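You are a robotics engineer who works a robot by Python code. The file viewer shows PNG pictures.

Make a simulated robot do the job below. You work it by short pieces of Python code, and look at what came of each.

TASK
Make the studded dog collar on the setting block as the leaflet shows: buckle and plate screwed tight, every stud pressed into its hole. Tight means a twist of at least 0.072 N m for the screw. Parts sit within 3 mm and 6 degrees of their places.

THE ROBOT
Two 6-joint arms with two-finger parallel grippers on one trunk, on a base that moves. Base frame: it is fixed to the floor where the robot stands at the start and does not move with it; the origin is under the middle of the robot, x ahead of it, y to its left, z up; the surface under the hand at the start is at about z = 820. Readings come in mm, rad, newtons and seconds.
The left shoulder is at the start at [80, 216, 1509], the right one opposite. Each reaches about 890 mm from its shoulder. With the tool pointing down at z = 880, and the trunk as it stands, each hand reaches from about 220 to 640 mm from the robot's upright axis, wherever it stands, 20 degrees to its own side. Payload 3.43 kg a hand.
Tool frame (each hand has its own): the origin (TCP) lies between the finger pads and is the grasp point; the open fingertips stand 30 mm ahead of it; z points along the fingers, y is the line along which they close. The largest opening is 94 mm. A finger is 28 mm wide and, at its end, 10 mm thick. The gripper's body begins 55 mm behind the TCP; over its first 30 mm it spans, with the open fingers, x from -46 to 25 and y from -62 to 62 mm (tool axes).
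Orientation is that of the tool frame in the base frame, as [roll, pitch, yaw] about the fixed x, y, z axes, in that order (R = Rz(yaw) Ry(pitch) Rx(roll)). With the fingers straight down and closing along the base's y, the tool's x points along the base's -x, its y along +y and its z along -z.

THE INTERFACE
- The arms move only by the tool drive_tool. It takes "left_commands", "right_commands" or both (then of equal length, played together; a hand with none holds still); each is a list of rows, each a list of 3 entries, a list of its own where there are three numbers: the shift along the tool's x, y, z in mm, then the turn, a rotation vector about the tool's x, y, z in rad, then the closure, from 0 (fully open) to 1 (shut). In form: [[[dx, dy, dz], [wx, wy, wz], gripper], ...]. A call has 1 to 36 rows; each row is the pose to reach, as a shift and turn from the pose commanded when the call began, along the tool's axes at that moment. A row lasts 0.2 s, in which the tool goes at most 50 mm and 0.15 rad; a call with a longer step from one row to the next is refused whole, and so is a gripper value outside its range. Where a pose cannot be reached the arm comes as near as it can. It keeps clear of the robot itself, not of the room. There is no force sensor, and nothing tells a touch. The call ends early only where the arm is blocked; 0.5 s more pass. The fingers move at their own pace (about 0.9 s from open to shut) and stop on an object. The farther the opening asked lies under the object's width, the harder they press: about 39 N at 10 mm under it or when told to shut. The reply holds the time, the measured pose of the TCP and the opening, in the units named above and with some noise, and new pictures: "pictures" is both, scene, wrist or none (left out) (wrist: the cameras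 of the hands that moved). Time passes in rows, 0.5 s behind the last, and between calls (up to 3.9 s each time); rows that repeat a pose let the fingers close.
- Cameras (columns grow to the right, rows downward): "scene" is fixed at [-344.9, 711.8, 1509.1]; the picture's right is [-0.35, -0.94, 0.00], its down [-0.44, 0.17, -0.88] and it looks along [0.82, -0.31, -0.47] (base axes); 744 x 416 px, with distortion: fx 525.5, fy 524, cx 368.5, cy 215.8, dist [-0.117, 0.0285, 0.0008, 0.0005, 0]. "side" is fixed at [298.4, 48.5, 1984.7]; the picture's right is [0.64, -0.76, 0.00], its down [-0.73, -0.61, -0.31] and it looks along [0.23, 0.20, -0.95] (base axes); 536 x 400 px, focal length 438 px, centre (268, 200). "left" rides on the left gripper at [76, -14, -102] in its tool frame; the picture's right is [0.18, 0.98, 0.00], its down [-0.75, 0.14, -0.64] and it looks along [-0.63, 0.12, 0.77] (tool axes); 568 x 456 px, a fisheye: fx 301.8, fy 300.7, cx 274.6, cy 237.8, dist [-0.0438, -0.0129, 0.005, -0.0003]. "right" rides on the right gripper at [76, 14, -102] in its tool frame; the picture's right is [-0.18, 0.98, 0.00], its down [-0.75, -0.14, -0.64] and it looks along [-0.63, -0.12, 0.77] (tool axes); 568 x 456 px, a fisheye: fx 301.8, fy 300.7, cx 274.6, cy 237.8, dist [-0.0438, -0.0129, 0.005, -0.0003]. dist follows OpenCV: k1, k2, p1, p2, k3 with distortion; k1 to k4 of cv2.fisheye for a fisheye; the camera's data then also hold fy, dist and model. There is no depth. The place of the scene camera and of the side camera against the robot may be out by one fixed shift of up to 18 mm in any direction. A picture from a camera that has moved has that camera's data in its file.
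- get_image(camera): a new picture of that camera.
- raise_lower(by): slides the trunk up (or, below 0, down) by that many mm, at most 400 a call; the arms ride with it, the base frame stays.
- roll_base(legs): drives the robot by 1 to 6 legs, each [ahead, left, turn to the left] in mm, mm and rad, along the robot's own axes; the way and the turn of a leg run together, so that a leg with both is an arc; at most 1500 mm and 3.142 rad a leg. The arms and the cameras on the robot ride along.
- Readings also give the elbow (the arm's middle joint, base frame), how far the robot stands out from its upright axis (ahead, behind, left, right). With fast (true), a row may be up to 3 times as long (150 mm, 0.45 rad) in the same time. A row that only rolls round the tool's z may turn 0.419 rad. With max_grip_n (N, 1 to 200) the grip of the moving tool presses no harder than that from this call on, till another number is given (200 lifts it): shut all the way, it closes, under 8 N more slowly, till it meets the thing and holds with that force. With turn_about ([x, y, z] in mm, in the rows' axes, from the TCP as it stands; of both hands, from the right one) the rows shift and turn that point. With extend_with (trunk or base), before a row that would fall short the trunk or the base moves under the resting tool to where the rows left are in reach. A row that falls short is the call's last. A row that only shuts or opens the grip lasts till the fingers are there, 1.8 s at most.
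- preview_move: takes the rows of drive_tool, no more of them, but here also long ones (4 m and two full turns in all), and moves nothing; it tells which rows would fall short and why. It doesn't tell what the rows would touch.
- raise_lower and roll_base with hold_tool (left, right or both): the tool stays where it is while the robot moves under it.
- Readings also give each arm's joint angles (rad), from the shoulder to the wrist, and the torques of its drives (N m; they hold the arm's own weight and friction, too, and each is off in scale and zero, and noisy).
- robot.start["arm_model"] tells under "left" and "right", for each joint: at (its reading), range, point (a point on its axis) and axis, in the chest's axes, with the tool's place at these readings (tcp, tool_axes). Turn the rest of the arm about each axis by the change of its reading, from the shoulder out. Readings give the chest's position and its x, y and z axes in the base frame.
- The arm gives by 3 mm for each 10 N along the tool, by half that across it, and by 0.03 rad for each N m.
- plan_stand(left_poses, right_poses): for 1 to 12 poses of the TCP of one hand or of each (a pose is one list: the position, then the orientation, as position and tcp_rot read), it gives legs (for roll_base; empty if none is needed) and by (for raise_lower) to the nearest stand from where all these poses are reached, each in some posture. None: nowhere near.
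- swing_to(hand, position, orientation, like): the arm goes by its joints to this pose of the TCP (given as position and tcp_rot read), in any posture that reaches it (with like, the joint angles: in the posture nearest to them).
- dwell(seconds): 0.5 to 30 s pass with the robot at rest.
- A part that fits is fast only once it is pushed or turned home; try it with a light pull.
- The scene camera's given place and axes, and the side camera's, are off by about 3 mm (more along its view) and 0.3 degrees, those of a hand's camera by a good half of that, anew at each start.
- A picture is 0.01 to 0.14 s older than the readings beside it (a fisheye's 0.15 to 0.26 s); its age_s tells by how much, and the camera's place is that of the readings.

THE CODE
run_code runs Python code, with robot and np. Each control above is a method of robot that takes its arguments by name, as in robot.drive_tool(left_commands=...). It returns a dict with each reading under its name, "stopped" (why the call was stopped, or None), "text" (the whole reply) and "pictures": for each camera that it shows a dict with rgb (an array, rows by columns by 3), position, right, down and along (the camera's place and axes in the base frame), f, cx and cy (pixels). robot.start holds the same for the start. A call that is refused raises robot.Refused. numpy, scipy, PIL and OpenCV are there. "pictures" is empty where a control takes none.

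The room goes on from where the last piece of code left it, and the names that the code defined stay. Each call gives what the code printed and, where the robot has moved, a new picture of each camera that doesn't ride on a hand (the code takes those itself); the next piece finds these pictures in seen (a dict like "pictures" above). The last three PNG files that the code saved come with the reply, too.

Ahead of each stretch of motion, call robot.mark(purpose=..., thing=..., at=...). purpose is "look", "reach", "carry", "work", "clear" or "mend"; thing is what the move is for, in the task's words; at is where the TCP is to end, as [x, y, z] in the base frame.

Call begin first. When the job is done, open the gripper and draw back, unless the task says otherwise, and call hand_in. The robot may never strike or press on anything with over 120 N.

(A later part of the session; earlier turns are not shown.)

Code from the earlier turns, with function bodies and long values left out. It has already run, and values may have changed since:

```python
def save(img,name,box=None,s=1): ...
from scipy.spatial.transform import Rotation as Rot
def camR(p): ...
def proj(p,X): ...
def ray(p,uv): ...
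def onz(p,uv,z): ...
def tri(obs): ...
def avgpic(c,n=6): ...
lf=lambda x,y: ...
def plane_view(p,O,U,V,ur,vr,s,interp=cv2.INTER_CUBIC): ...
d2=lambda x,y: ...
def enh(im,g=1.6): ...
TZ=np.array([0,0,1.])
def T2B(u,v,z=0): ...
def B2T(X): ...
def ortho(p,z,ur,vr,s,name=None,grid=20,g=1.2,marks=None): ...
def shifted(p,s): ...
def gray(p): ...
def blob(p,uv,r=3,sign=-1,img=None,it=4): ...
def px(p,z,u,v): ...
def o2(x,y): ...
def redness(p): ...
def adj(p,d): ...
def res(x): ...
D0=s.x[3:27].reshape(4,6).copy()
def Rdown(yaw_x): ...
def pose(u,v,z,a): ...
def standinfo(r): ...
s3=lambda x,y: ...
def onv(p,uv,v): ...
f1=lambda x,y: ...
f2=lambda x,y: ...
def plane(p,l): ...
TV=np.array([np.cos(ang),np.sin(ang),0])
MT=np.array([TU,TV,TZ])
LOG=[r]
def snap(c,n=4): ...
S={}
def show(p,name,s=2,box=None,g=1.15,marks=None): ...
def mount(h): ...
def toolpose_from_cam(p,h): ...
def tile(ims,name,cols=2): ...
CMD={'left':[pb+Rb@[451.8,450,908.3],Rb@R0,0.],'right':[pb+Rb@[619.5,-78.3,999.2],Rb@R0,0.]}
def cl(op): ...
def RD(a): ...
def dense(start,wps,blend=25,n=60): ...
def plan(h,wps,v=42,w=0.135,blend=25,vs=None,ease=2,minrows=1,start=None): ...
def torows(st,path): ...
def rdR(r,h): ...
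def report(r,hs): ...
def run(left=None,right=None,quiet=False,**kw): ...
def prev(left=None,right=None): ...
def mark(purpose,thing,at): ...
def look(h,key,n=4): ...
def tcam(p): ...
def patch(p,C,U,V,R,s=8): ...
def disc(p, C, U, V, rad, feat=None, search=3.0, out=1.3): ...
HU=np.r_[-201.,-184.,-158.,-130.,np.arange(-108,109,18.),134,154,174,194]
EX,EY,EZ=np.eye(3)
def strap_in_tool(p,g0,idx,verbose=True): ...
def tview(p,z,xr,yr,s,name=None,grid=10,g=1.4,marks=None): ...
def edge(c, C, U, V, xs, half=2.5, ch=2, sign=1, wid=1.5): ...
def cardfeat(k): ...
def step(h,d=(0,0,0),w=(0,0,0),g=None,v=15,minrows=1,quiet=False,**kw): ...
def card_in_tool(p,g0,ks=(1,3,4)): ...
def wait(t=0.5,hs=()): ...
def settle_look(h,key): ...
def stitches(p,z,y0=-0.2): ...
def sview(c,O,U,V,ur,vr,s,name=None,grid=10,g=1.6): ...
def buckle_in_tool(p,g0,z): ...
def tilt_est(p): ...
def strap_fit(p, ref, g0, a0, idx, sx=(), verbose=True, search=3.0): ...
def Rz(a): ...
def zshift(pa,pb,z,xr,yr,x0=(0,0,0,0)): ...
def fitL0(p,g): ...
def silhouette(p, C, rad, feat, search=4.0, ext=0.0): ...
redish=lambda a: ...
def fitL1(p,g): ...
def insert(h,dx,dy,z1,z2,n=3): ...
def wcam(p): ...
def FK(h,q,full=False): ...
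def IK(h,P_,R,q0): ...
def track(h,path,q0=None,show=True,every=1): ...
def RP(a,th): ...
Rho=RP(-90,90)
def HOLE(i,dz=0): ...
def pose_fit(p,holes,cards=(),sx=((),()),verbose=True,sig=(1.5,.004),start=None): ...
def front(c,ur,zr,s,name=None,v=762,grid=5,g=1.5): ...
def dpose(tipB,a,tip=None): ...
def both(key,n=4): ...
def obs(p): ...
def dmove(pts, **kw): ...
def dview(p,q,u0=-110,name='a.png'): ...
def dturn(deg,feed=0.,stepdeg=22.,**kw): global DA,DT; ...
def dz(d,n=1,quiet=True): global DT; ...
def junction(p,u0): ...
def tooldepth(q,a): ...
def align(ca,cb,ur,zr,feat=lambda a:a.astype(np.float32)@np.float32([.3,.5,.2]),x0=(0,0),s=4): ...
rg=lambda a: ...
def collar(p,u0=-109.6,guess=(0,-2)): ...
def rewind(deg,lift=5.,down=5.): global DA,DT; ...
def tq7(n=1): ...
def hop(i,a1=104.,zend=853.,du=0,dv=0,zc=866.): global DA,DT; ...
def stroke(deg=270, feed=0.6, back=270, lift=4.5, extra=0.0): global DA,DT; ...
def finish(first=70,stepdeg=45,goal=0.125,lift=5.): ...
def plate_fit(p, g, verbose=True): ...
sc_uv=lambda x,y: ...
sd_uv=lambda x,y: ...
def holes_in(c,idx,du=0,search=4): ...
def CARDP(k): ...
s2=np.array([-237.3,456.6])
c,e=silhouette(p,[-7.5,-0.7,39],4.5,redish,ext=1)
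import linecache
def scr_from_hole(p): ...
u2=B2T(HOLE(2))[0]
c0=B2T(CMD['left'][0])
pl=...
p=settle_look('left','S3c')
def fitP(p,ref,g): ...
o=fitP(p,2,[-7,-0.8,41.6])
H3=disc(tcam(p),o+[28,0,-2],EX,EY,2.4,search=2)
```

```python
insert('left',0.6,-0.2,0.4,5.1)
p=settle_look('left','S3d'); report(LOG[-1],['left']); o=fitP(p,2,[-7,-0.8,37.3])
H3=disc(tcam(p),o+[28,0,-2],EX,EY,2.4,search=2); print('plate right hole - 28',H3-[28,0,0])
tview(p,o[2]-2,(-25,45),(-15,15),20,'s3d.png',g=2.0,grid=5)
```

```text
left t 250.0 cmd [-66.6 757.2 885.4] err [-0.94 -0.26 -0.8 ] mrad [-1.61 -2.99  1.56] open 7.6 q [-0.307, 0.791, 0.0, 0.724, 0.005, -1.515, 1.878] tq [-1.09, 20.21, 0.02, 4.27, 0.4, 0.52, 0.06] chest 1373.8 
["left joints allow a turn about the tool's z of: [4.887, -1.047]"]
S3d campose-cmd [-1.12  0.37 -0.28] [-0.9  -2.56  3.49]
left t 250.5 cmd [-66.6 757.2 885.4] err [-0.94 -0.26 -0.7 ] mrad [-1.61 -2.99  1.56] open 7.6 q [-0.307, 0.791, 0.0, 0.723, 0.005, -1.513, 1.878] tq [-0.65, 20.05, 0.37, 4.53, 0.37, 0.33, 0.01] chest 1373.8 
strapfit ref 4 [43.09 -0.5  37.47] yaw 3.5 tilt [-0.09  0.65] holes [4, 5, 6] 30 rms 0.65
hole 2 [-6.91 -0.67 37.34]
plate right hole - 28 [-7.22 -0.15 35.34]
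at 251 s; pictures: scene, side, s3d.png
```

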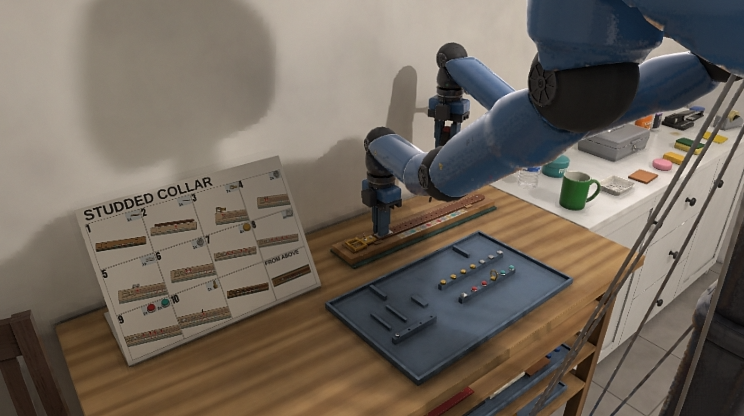

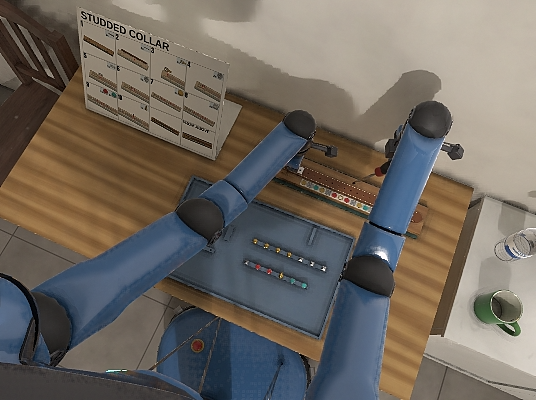

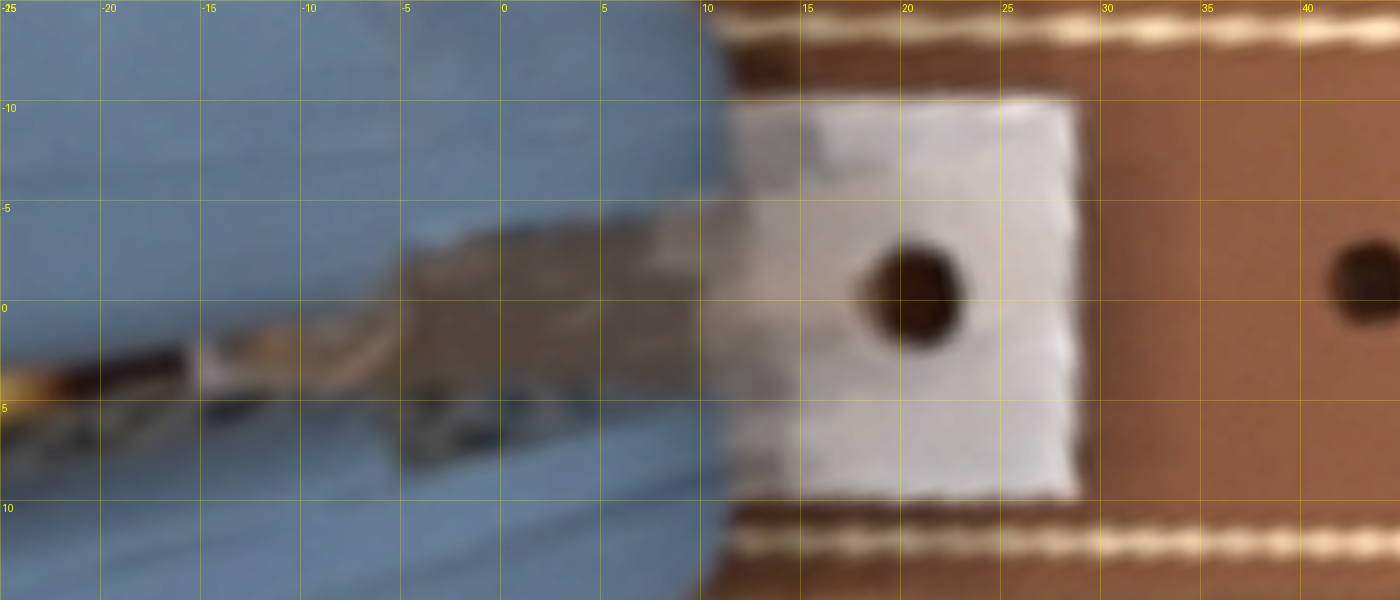

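```python
mark('clear','screw',CMD['left'][0]+[0,0,18])
p0,Rc,g=CMD['left']
run(left=[[p0,Rc,cl(20)]],max_grip_n=200)
pa=look('left','S3e')
s3=np.array([-267.3,455.8])
mark('reach','screw',T2B(s3[0]+4.6,s3[1]-3.2,870))
pl=plan('left',[(p0+[0,0,18],None,None),(T2B(s3[0]+4.6,s3[1]-3.2,898),RD(-30),None),(T2B(s3[0]+4.6,s3[1]-3.2,879.5),RD(-30),None)],blend=[6,12],vs=[12,42,15])
r=prev(left=pl)
o=fitP(pa,2,[-7,-0.8,37.3])
tile([tview(pa,o[2]-7,(-35,35),(-15,15),14,g=2.0,grid=5),tview(S['L26'],41,(-35,35),(-15,15),14,g=2.0,grid=5)],'s3e.png',1)
```

```text
left t 251.3 cmd [-66.6 757.2 885.4] err [-0.89  0.24 -1.3 ] mrad [-1.61 -2.99  1.56] open 19.9 q [-0.307, 0.794, 0.0, 0.716, 0.005, -1.51, 1.878] tq [-0.81, 20.22, 0.02, 4.78, 0.33, 0.08, 0.02] chest 1373.7 
["left joints allow a turn about the tool's z of: [4.887, -1.047]"]
S3e campose-cmd [-1.91  1.64 -0.27] [-2.32 -3.92  3.65]
preview 13 rows: every row is in reach
strapfit ref 4 [43.01 -0.02 36.9 ] yaw 3.6 tilt [-0.07  0.6 ] holes [4, 5, 6] 30 rms 0.59
hole 2 [-6.99 -0.19 36.72]
at 251 s; pictures: scene, side, s3e.png
```

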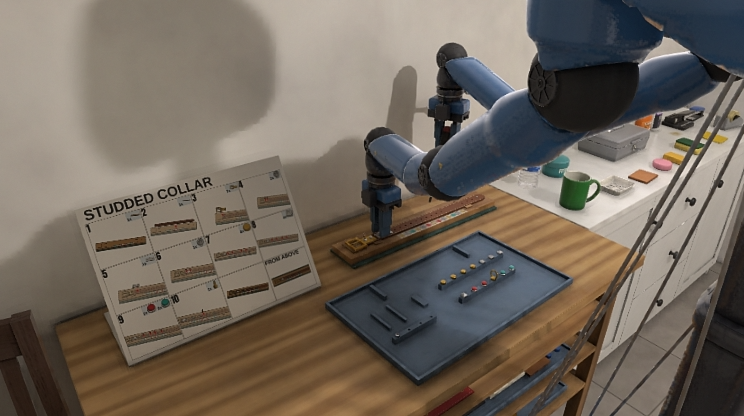

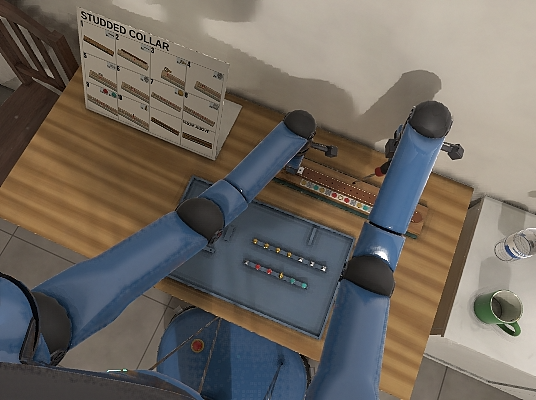

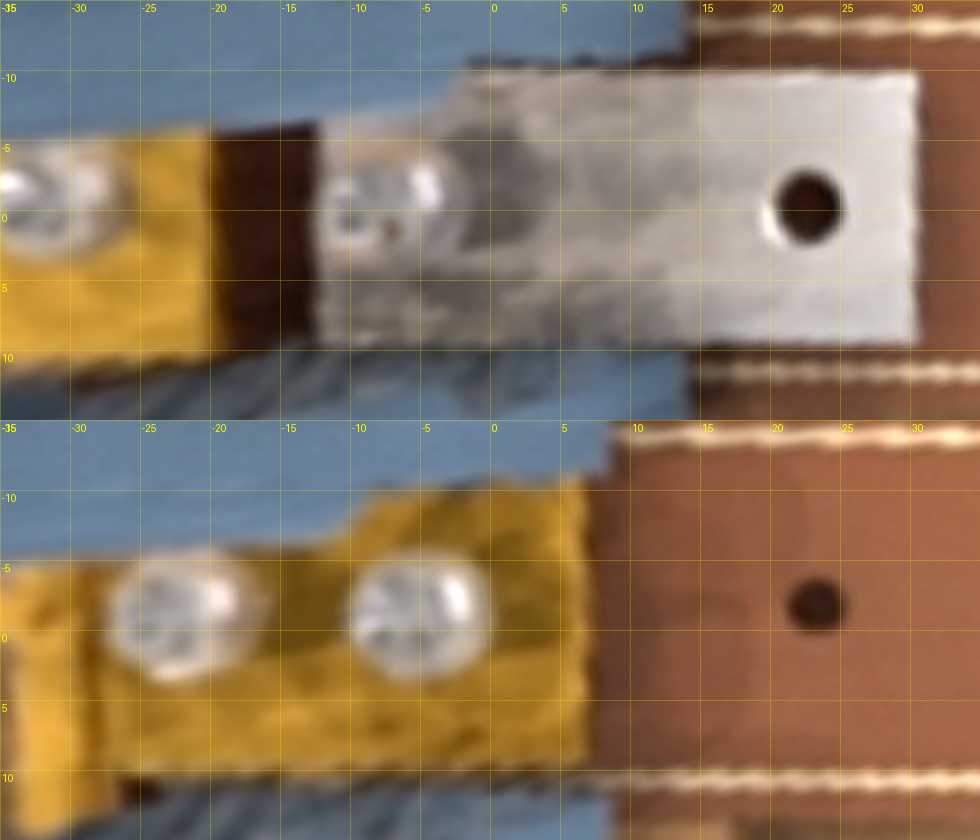

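```python
run(left=pl); p=settle_look('left','S4a')
c,e=silhouette(p,[-7.5,-0.7,39],4.5,redish,ext=1); print(c,e)
H=disc(tcam(p),[18,-16,41.6],EX,EY,2.3,lambda a:-a[...,2]); print(H+30*np.array([-np.cos(np.radians(31.7)),np.sin(np.radians(31.7)),0]))
H=disc(tcam(S['S3a']),[18,-16,41.6],EX,EY,2.3,lambda a:-a[...,2]); print(H+30*np.array([-np.cos(np.radians(31.7)),np.sin(np.radians(31.7)),0]))
tview(p,39,(-35,35),(-25,25),12,'s4a.png',5,1.6)
```

```text
left t 254.4 cmd [-262.7  452.6  879.5] err [-0.85  0.02 -2.4 ] mrad [-1.48 -3.76  4.93] open 19.9 q [0.049, -0.227, 0.0, 2.138, 0.002, -1.911, 1.004] tq [-1.14, 3.16, 0.03, 4.48, 0.26, -0.03, 0.05] chest 1373.8 
["left joints allow a turn about the tool's z of: [4.014, -1.92]"]
S4a campose-cmd [ 0.03 -0.97 -0.15] [-1.66 -2.86  3.67]
[-7.44 -0.76 39.  ] (np.float64(10.875), np.float64(9.875))
[-7.4  -0.66 41.6 ]
[-7.78 -0.11 41.6 ]
at 255 s; pictures: scene, side, s4a.png
```

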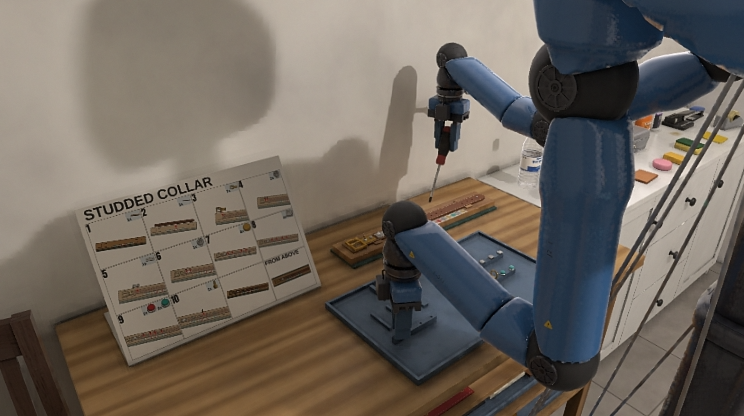

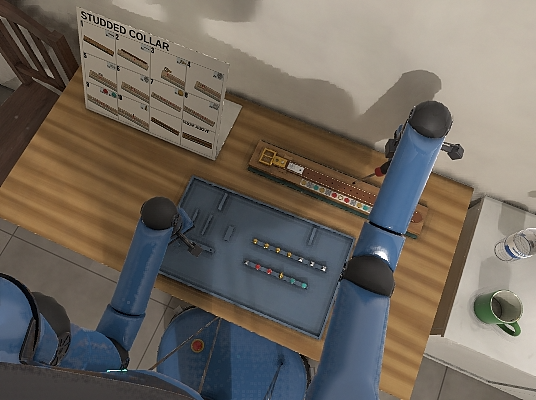

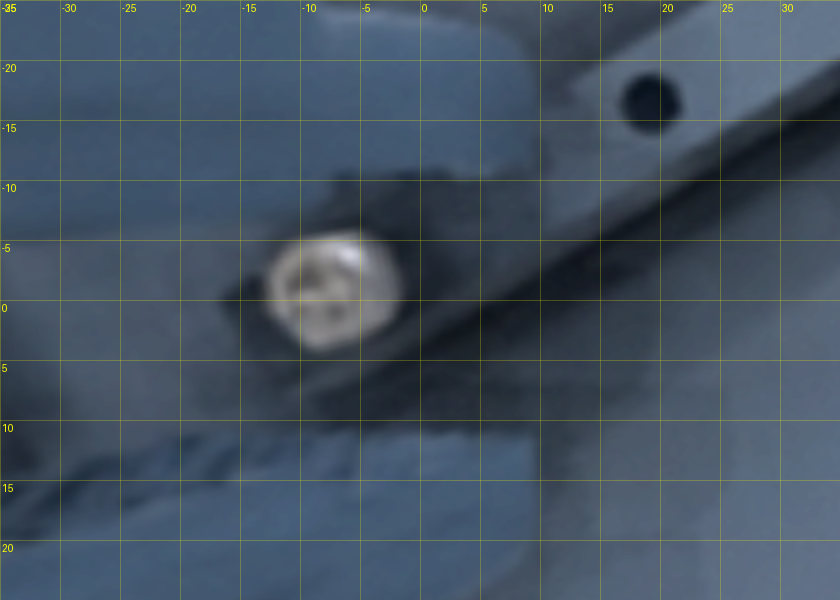

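```python
step('left',(-0.2,0.0,9.5),g=cl(14),v=6)
run(left=[[CMD['left'][0],CMD['left'][1],1.0]],max_grip_n=25)
p=look('left','S4b'); sx4=scr_from_hole(p); print(sx4)
assert 6.5<LOG[-1]['left_opening']<9
u3=B2T(HOLE(3))[0]; uu=u3+5.6-(sx4[0]+7.0)
mark('carry','screw',T2B(uu,757.2,885))
c0=B2T(CMD['left'][0])
pl=plan('left',[(T2B(c0[0],c0[1],899),None,None),(T2B(uu,757.2,906),RD(-0.2),None),(T2B(uu,757.2,890.5),RD(-0.2),None)],blend=[10,10],vs=[14,42,12])
r=prev(left=pl+[[T2B(uu,757.2,884),RD(0),1.]])
assert 'every row' in r['text']
run(left=pl)
p=settle_look('left','S4c')
o=fitP(p,3,[-7,-0.8,41.6])
tile([tview(S['S4b'],30,(-20,25),(-22,10),18,g=2.4,grid=5),tview(p,o[2]-2,(-25,25),(-15,15),18,g=2.0,grid=5)],'s4c.png')
```

```text
left t 256.0 cmd [-262.87  452.7   870.  ] err [-1.31  0.95 -0.2 ] mrad [-1.48 -3.76  4.93] open 13.6 q [0.051, -0.232, 0.0, 2.115, 0.0, -1.883, 1.002] tq [-0.72, 3.58, 0.07, 3.83, 0.35, 0.11, 0.07] chest 1373.8 
["left joints allow a turn about the tool's z of: [4.014, -1.92]"]
left t 256.8 cmd [-262.87  452.7   870.  ] err [-1.19  1.33 -0.3 ] mrad [-3.37 -2.68  4.92] open 8.0 q [0.049, -0.23, 0.0, 2.114, 0.0, -1.885, 1.004] tq [-0.8, 3.31, 0.4, 4.1, 0.31, 0.12, 0.07] chest 1373.8 
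["left joints allow a turn about the tool's z of: [4.014, -1.92]"]
S4b campose-cmd [-0.34  1.02 -0.01] [-1.22  0.28  3.73]
[-6.67 -0.64 32.2 ]
preview 15 rows: every row is in reach
left t 260.0 cmd [-38.93 757.2  890.5 ] err [-1.   -0.82 -1.5 ] mrad [-4.6  -0.99  1.81] open 8.0 q [-0.353, 0.85, 0.0, 0.625, 0.002, -1.477, 1.922] tq [-0.43, 20.63, 0.22, 4.48, 0.34, 0.23, 0.0] chest 1372.8 
["left joints allow a turn about the tool's z of: [4.887, -1.047]"]
S4c campose-cmd [-0.35  1.73  0.13] [-2.54 -1.35 -0.71]
strapfit ref 4 [15.28 -0.08 41.17] yaw 2.4 tilt [0.08 0.46] holes [4, 5, 6] 24 rms 0.53
hole 3 [-6.72 -0.13 41.13]
at 260 s; pictures: scene, side, s4c.png
```

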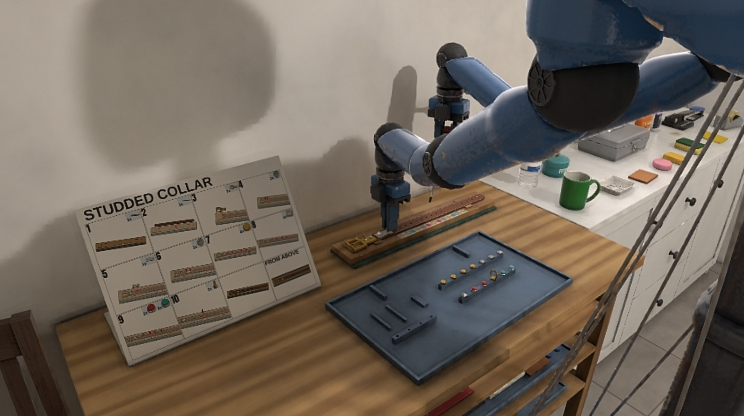

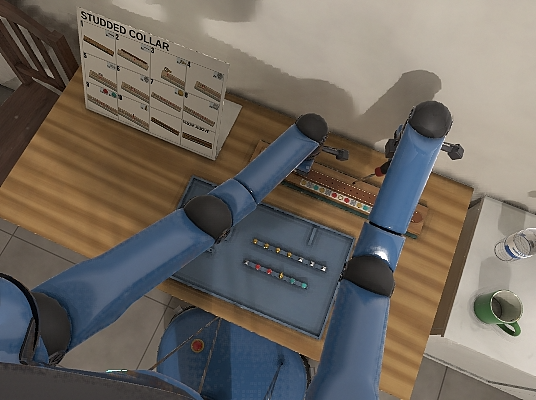

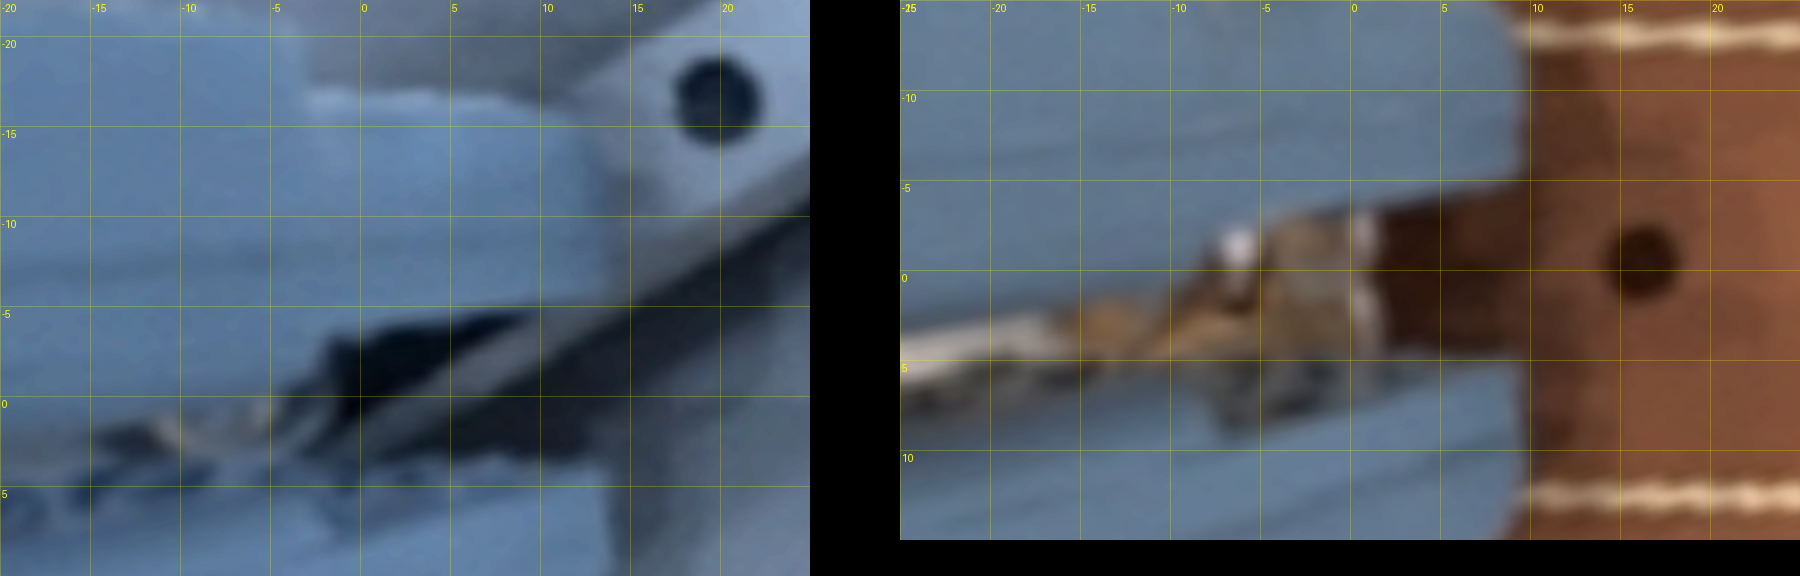

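```python
insert('left',-0.15,0.7,0.4,5.0)
p=settle_look('left','S4d'); report(LOG[-1],['left']); o=fitP(p,3,[-7,-0.8,37.3])
tview(p,o[2]-2,(-25,25),(-15,15),18,'s4d.png',g=2.0,grid=5)
```

```text
left t 261.9 cmd [-39.08 756.5  885.5 ] err [-0.61  0.33 -1.  ] mrad [-4.6  -2.98 -0.19] open 8.0 q [-0.353, 0.857, 0.0, 0.595, 0.002, -1.454, 1.922] tq [-1.01, 20.97, 0.0, 3.75, 0.28, 0.31, 0.03] chest 1372.8 
["left joints allow a turn about the tool's z of: [4.887, -1.047]"]
S4d campose-cmd [0.15 0.55 0.85] [-3.8  -1.32  0.44]
left t 262.4 cmd [-39.08 756.5  885.5 ] err [-0.61  0.33 -1.  ] mrad [-4.6  -0.98 -0.19] open 8.0 q [-0.353, 0.857, 0.0, 0.595, 0.002, -1.454, 1.922] tq [-0.89, 20.22, 0.15, 3.32, 0.3, 0.39, 0.05] chest 1372.8 
strapfit ref 4 [15.25 -0.61 36.98] yaw 2.3 tilt [-0.71  0.07] holes [4, 5, 6] 24 rms 0.56
hole 3 [-6.75 -0.66 36.95]
at 262 s; pictures: scene, side, s4d.png
```

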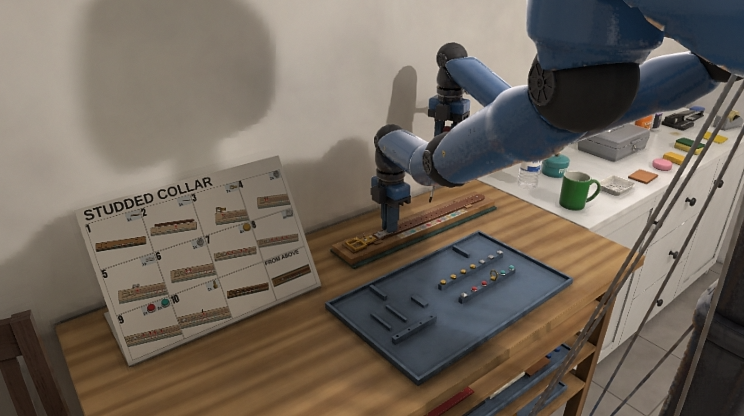

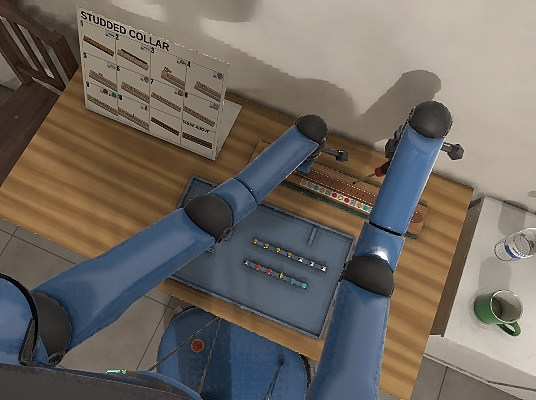

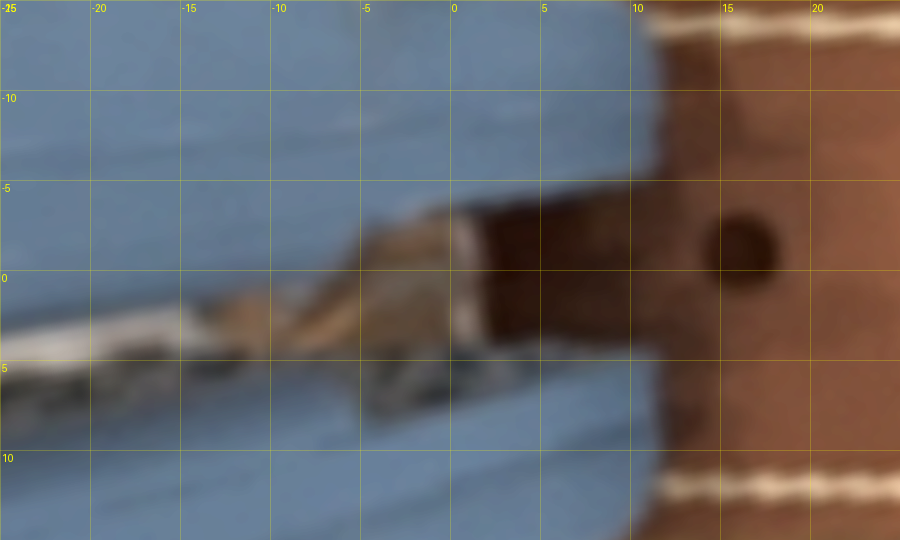

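```python
mark('clear','screw',CMD['left'][0]+[0,0,18])
p0,Rc,g=CMD['left']
run(left=[[p0-[0,0,-0.4],Rc,g],[p0+[0,0,.4],Rc,cl(20)]],max_grip_n=200)
pa=look('left','S4e'); o=fitP(pa,3,[-7,-0.8,37.3])
tview(pa,o[2]-7,(-55,25),(-15,15),14,'s4e.png',g=2.0,grid=5)
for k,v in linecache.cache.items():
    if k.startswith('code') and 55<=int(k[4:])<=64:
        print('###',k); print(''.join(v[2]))
```

```text
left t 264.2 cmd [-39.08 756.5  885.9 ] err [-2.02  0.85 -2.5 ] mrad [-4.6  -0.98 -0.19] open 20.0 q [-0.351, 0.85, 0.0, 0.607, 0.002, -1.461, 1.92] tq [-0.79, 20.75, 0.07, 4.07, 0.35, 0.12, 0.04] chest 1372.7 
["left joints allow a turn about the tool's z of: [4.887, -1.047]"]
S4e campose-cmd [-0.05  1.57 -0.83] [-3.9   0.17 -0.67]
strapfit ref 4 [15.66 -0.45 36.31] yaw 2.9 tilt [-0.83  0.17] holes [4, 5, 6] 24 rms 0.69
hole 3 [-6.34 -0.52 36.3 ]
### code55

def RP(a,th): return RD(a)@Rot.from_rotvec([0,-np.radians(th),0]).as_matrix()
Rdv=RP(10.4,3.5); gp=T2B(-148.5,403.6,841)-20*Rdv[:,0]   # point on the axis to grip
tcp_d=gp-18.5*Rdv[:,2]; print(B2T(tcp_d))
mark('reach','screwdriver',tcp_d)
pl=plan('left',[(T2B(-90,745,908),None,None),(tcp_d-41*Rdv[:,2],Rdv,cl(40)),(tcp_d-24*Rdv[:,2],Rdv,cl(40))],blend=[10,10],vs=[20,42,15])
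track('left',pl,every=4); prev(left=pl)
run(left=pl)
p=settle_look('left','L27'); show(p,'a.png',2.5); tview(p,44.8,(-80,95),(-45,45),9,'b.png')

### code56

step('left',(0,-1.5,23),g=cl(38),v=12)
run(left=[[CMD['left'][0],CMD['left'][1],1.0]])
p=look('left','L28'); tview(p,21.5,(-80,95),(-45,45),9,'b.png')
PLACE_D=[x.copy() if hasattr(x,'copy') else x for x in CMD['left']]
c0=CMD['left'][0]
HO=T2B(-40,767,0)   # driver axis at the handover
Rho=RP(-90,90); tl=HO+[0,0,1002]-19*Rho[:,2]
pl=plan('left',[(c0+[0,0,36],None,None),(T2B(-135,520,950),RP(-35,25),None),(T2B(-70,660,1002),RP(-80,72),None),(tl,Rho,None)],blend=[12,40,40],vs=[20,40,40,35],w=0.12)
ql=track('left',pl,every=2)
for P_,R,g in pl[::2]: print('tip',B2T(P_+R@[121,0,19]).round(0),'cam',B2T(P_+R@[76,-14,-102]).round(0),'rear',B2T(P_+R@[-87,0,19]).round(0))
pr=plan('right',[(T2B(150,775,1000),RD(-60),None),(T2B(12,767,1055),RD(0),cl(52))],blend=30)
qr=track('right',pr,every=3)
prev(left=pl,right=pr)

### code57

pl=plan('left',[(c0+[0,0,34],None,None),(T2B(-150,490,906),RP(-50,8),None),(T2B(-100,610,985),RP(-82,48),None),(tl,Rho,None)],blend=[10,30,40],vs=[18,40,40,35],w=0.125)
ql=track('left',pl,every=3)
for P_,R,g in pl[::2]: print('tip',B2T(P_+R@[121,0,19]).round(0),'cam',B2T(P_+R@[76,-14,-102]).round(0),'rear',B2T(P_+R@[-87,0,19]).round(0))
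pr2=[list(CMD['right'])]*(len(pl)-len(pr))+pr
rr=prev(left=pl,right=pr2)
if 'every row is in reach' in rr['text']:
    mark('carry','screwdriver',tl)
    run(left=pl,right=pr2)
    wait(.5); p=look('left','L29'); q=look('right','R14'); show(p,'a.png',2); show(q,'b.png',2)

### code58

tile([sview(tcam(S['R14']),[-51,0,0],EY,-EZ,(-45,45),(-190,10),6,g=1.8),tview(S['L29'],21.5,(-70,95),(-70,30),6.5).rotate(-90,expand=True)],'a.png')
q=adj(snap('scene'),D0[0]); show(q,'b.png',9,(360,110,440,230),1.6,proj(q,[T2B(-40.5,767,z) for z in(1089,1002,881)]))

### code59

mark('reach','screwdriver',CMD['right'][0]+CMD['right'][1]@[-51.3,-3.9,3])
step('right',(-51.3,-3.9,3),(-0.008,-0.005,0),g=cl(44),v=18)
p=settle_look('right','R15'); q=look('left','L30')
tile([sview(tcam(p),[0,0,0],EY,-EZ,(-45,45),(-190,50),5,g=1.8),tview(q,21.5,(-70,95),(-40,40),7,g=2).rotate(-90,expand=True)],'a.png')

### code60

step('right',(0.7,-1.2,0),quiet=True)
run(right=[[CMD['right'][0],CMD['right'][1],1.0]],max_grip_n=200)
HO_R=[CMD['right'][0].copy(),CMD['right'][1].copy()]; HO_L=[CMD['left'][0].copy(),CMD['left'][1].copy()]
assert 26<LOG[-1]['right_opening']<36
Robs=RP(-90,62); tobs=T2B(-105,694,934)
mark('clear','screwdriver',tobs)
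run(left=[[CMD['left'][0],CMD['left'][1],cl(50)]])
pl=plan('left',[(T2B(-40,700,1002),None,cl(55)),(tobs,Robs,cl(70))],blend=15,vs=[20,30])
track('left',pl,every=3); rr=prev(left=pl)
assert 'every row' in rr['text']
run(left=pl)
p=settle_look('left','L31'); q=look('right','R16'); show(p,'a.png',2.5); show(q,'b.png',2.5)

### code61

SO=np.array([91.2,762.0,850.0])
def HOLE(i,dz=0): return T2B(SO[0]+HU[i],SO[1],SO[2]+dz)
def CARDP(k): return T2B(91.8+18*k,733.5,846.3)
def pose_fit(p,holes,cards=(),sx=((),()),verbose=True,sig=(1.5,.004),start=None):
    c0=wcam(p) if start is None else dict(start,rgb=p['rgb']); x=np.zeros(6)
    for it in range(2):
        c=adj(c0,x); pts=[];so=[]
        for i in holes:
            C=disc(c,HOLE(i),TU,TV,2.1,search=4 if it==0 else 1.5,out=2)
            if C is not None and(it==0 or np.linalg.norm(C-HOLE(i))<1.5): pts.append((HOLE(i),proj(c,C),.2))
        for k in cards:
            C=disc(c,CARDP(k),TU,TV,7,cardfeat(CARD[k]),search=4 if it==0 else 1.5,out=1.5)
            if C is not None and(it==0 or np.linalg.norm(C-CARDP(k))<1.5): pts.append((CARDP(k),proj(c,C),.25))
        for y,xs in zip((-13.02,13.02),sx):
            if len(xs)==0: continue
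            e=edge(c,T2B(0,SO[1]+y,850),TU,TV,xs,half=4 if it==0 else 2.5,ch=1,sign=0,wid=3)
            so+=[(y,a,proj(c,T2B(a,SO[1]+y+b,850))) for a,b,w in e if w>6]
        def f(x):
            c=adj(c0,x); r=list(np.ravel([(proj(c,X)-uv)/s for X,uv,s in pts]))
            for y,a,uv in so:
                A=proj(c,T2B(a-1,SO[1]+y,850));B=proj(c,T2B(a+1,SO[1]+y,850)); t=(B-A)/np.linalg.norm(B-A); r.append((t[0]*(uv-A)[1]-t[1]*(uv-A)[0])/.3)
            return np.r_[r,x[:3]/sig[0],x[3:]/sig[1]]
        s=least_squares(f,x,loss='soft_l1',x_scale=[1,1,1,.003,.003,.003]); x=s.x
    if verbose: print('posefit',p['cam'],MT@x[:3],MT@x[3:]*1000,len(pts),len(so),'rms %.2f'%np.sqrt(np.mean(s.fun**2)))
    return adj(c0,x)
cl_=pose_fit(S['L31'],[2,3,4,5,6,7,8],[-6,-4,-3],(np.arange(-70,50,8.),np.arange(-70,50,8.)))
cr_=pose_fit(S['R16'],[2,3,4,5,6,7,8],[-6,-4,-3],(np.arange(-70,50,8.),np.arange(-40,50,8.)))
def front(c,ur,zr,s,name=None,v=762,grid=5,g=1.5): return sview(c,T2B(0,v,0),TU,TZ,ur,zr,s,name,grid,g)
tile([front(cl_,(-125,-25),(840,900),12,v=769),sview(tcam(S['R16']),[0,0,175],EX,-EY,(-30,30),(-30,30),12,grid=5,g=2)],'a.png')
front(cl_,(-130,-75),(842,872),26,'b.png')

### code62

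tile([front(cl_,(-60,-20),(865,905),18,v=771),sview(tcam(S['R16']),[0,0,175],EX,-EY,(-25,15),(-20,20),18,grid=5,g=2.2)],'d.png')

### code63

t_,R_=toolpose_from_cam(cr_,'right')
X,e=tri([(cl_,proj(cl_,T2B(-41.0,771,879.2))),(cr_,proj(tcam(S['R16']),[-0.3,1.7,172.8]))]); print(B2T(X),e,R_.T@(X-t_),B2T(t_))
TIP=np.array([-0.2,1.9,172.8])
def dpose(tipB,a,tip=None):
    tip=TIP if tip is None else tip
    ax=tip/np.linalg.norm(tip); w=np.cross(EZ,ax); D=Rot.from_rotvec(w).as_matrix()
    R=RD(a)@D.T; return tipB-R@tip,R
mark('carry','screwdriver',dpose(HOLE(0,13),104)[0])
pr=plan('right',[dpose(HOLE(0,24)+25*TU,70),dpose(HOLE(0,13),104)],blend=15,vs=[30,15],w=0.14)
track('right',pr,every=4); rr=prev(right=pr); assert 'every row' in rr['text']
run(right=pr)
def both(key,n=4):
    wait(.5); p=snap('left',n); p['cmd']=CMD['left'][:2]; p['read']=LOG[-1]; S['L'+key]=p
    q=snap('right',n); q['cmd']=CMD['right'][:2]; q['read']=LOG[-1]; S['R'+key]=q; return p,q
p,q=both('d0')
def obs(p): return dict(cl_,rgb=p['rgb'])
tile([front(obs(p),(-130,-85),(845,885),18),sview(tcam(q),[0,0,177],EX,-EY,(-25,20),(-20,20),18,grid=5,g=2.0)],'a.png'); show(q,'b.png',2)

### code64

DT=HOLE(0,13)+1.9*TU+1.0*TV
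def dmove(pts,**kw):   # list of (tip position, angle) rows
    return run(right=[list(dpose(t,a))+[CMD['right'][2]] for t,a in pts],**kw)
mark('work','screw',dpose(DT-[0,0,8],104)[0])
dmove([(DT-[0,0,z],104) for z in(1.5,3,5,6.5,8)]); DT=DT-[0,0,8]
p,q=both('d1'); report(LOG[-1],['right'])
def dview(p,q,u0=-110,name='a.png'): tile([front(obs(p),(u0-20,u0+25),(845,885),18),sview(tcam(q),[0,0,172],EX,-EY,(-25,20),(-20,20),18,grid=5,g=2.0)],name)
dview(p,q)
at 264 s; pictures: scene, side, s4e.png
```

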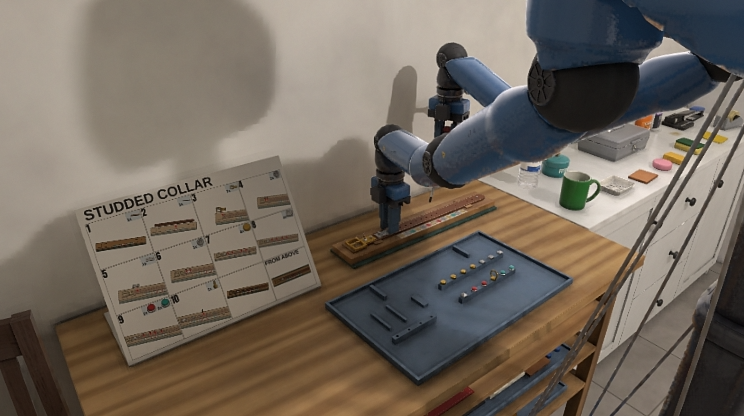

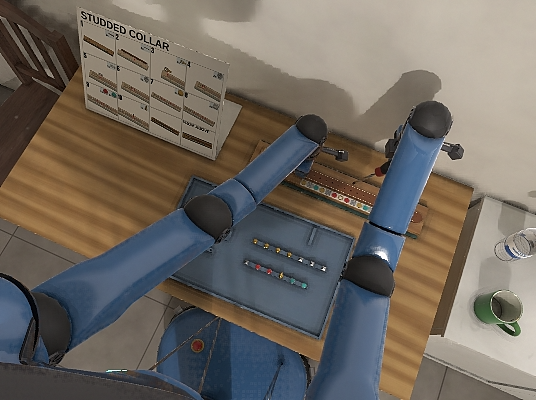

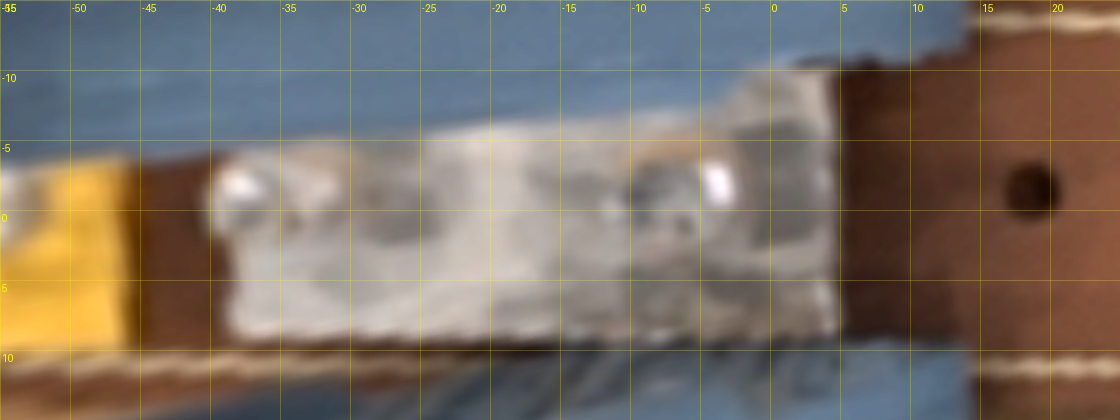

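```python
print([S[k]['read']['left_opening'] for k in('L28','L29','L30')])
q=look('right','Rpk4')
# driver in the right tool frame
dax=np.array([-43.7,-1.0,100.9]); dax/=np.linalg.norm(dax); droot=np.array([-30.5,1.0,47.6])+8*dax
def hold_up(rootB,a,dax,droot):
    w=np.cross(dax,EZ); D=Rot.from_rotvec(w/np.linalg.norm(w)*np.arccos(dax[2])).as_matrix()   # takes dax to z
    R=RD(a)@D; return rootB-R@droot,R
ROOT=T2B(-60,760,988)
Pt,Rt=hold_up(ROOT,68,dax,droot); print(B2T(Pt),MT@Rt[:,2],MT@Rt@dax)
c0=CMD['left'][0]
pl=plan('left',[(c0+[0,0,20],None,None),(T2B(-55,700,945),RP(-45,35),cl(40)),(T2B(-60,692,1001),Rho,cl(52))],blend=[8,25],vs=[14,35,35],w=0.14)
pr=plan('right',[(Pt,Rt)],v=32)
pr2=[list(CMD['right'])]*(len(pl)-len(pr)+2)+pr
track('left',pl,every=4); track('right',pr,every=3)
for k in range(0,len(pr2),2):
    a=pl[min(k,len(pl)-1)]; b=pr2[k]
    print(k,'L',B2T(a[0]).round(),'Lcam',B2T(a[0]+a[1]@[76,-14,-102]).round(),'tip',B2T(b[0]+b[1]@(droot+102*dax)).round(),'root',B2T(b[0]+b[1]@droot).round())
r=prev(left=pl,right=pr2)
tile([show(S['Rpk'],'t.png',3,(180,130,380,330),1.5),show(q,'t.png',3,(180,130,380,330),1.5)],'rq2.png')
```

```text
[27.4, 27.6, 27.6]
Rpk4 campose-cmd [ 0.05 -2.02  0.87] [-2.87 -2.17 -0.42]
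[ -57.98  768.97 1051.79] [ 0.16  0.37 -0.92] [ 0. -0. -1.]
0 [-39. 757. 891.] [-0.35  0.84  0.65  0.   -1.49  1.92] err 0.0 margin 0.52 dq 0.04 elbow [-148.  463. 1159.]
4 [-45. 734. 921.] [-0.44  0.68  1.01 -0.25 -1.67  1.68] err 0.0 margin 0.34 dq 0.09 elbow [-140.  420. 1116.]
8 [-54. 705. 946.] [-0.56  0.49  1.33 -0.58 -1.67  1.28] err 0.0 margin 0.34 dq 0.10 elbow [-142.  359. 1072.]
12 [-57. 697. 969.] [-0.64  0.23  1.6  -0.87 -1.29  1.16] err 0.0 margin 0.72 dq 0.12 elbow [-179.  282. 1030.]
16 [-59. 693. 994.] [-0.6   0.03  1.67 -1.25 -0.73  1.28] err 0.0 margin 0.90 dq 0.15 elbow [-223.  227. 1013.]
18 [ -60.  692. 1001.] [-0.56 -0.    1.66 -1.44 -0.57  1.42] err 0.0 margin 0.91 dq 0.07 elbow [-231.  217. 1011.]
0 [ 157.  784. 1043.] [-0.05  0.82  1.17 -0.02 -1.97 -1.93] err 0.0 margin 0.04 dq 0.03 elbow [ 168.  476. 1154.]
3 [  70.  778. 1047.] [-0.24  0.76  1.27 -0.15 -1.92 -2.11] err 0.0 margin 0.09 dq 0.07 elbow [ 116.  456. 1138.]
6 [ -24.  771. 1050.] [-0.43  0.75  1.29 -0.28 -1.8  -2.3 ] err 0.0 margin 0.20 dq 0.06 elbow [  68.  435. 1133.]
8 [ -58.  769. 1052.] [-0.49  0.75  1.27 -0.32 -1.75 -2.37] err 0.0 margin 0.26 dq 0.02 elbow [  52.  428. 1134.]
0 L [-39. 757. 891.] Lcam [ 37. 770. 993.] tip [100. 760. 894.] root [139. 773. 988.]
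2 L [-41. 750. 910.] Lcam [  42.  754. 1007.] tip [100. 760. 894.] root [139. 773. 988.]
4 L [-45. 734. 921.] Lcam [  51.  713. 1003.] tip [100. 760. 894.] root [139. 773. 988.]
6 L [-50. 718. 932.] Lcam [ 51. 671. 996.] tip [100. 760. 894.] root [139. 773. 988.]
8 L [-54. 705. 946.] Lcam [ 43. 633. 988.] tip [100. 760. 894.] root [139. 773. 988.]
10 L [-56. 700. 957.] Lcam [ 30. 606. 975.] tip [100. 760. 894.] root [139. 773. 988.]
12 L [-57. 697. 969.] Lcam [ 12. 589. 959.] tip [ 91. 758. 893.] root [128. 771. 988.]
14 L [-58. 695. 981.] Lcam [ -9. 583. 944.] tip [ 52. 753. 889.] root [ 78. 766. 987.]
16 L [-59. 693. 994.] Lcam [-33. 585. 931.] tip [  9. 752. 886.] root [ 24. 762. 987.]
18 L [ -60.  692. 1001.] Lcam [-46. 590. 925.] tip [-35. 756. 886.] root [-31. 760. 987.]
20 L [ -60.  692. 1001.] Lcam [-46. 590. 925.] tip [-60. 760. 886.] root [-60. 760. 988.]
preview 21 rows: every row is in reach
at 264 s; pictures: scene, side, t.png, rq2.png
```

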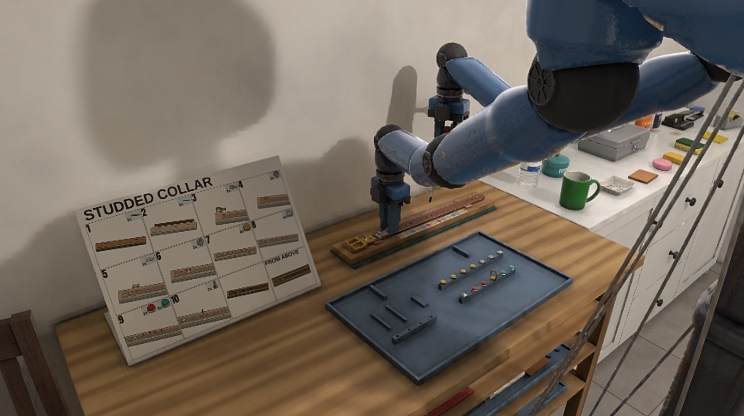

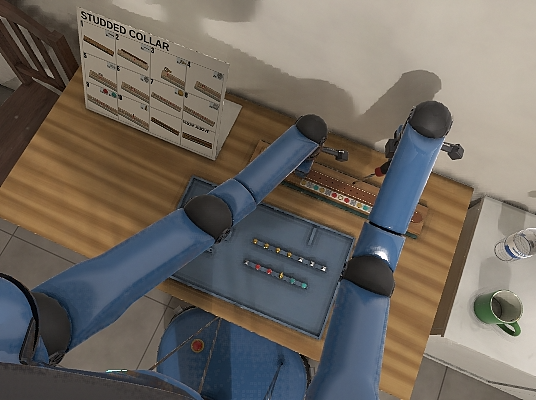

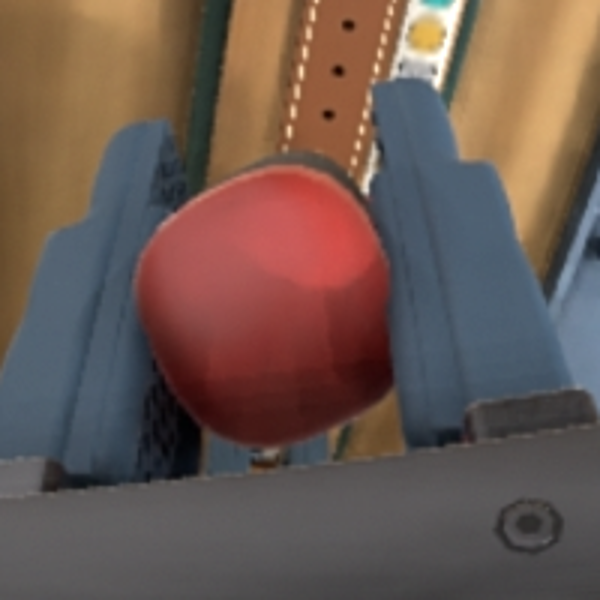

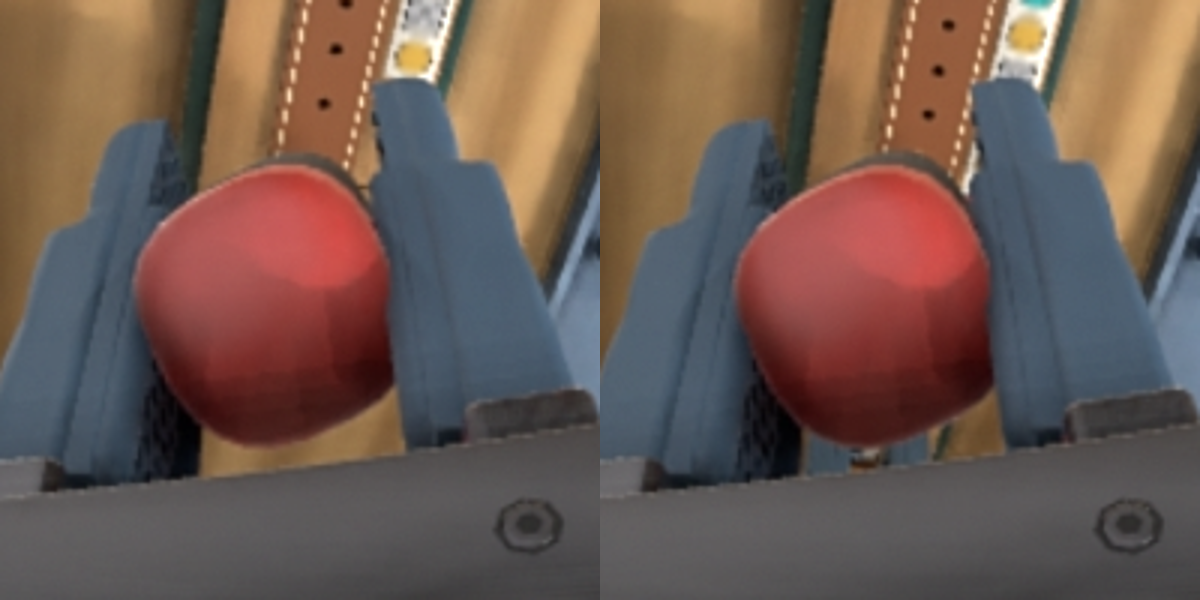

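```python
mark('mend','screwdriver',T2B(-60,741,1001))
run(left=pl,right=pr2); wait(.5)
p=look('left','G1'); q=look('right','G1r'); sc=snap('scene',6); SC=adj(sc,D0[0])
a=front(wcam(p),(-110,-10),(870,1040),6,v=760,grid=10)
b=sview(SC,T2B(-60,0,0),-TV,TZ,(-810,-710),(870,1100),5,None,10,1.6)
tile([a,b],'g1.png'); show(p,'g1b.png',2)
```

```text
left t 268.9 cmd [ -60.  692. 1001.] err [-1.67  0.63 -0.9 ] mrad [0.14 0.14 3.53] open 51.5 q [-0.564, -0.003, 0.0, 1.658, -1.438, -0.574, 1.415] tq [-1.21, 9.02, 0.18, 4.88, -0.3, 0.29, -0.02] chest 1372.8 
right t 268.9 cmd [ -57.98  768.97 1051.79] err [-0.33 -0.08 -0.89] mrad [-4.25  2.02  2.57] open 31.5 q [-0.489, 0.75, 0.0, 1.276, -0.316, -1.752, -2.372] tq [3.5, 29.99, 0.92, 10.41, -0.79, 0.31, -0.29] chest 1372.8 
["left joints allow a turn about the tool's z of: [4.363, -1.571]", "right joints allow a turn about the tool's z of: [5.236, -0.524]"]
G1 campose-cmd [-1.09  0.11 -0.37] [-0.34 -2.66  4.02]
G1r campose-cmd [ 0.56 -1.46 -0.03] [-2.9   1.01  1.15]
at 269 s; pictures: scene, side, g1.png, g1b.png
```

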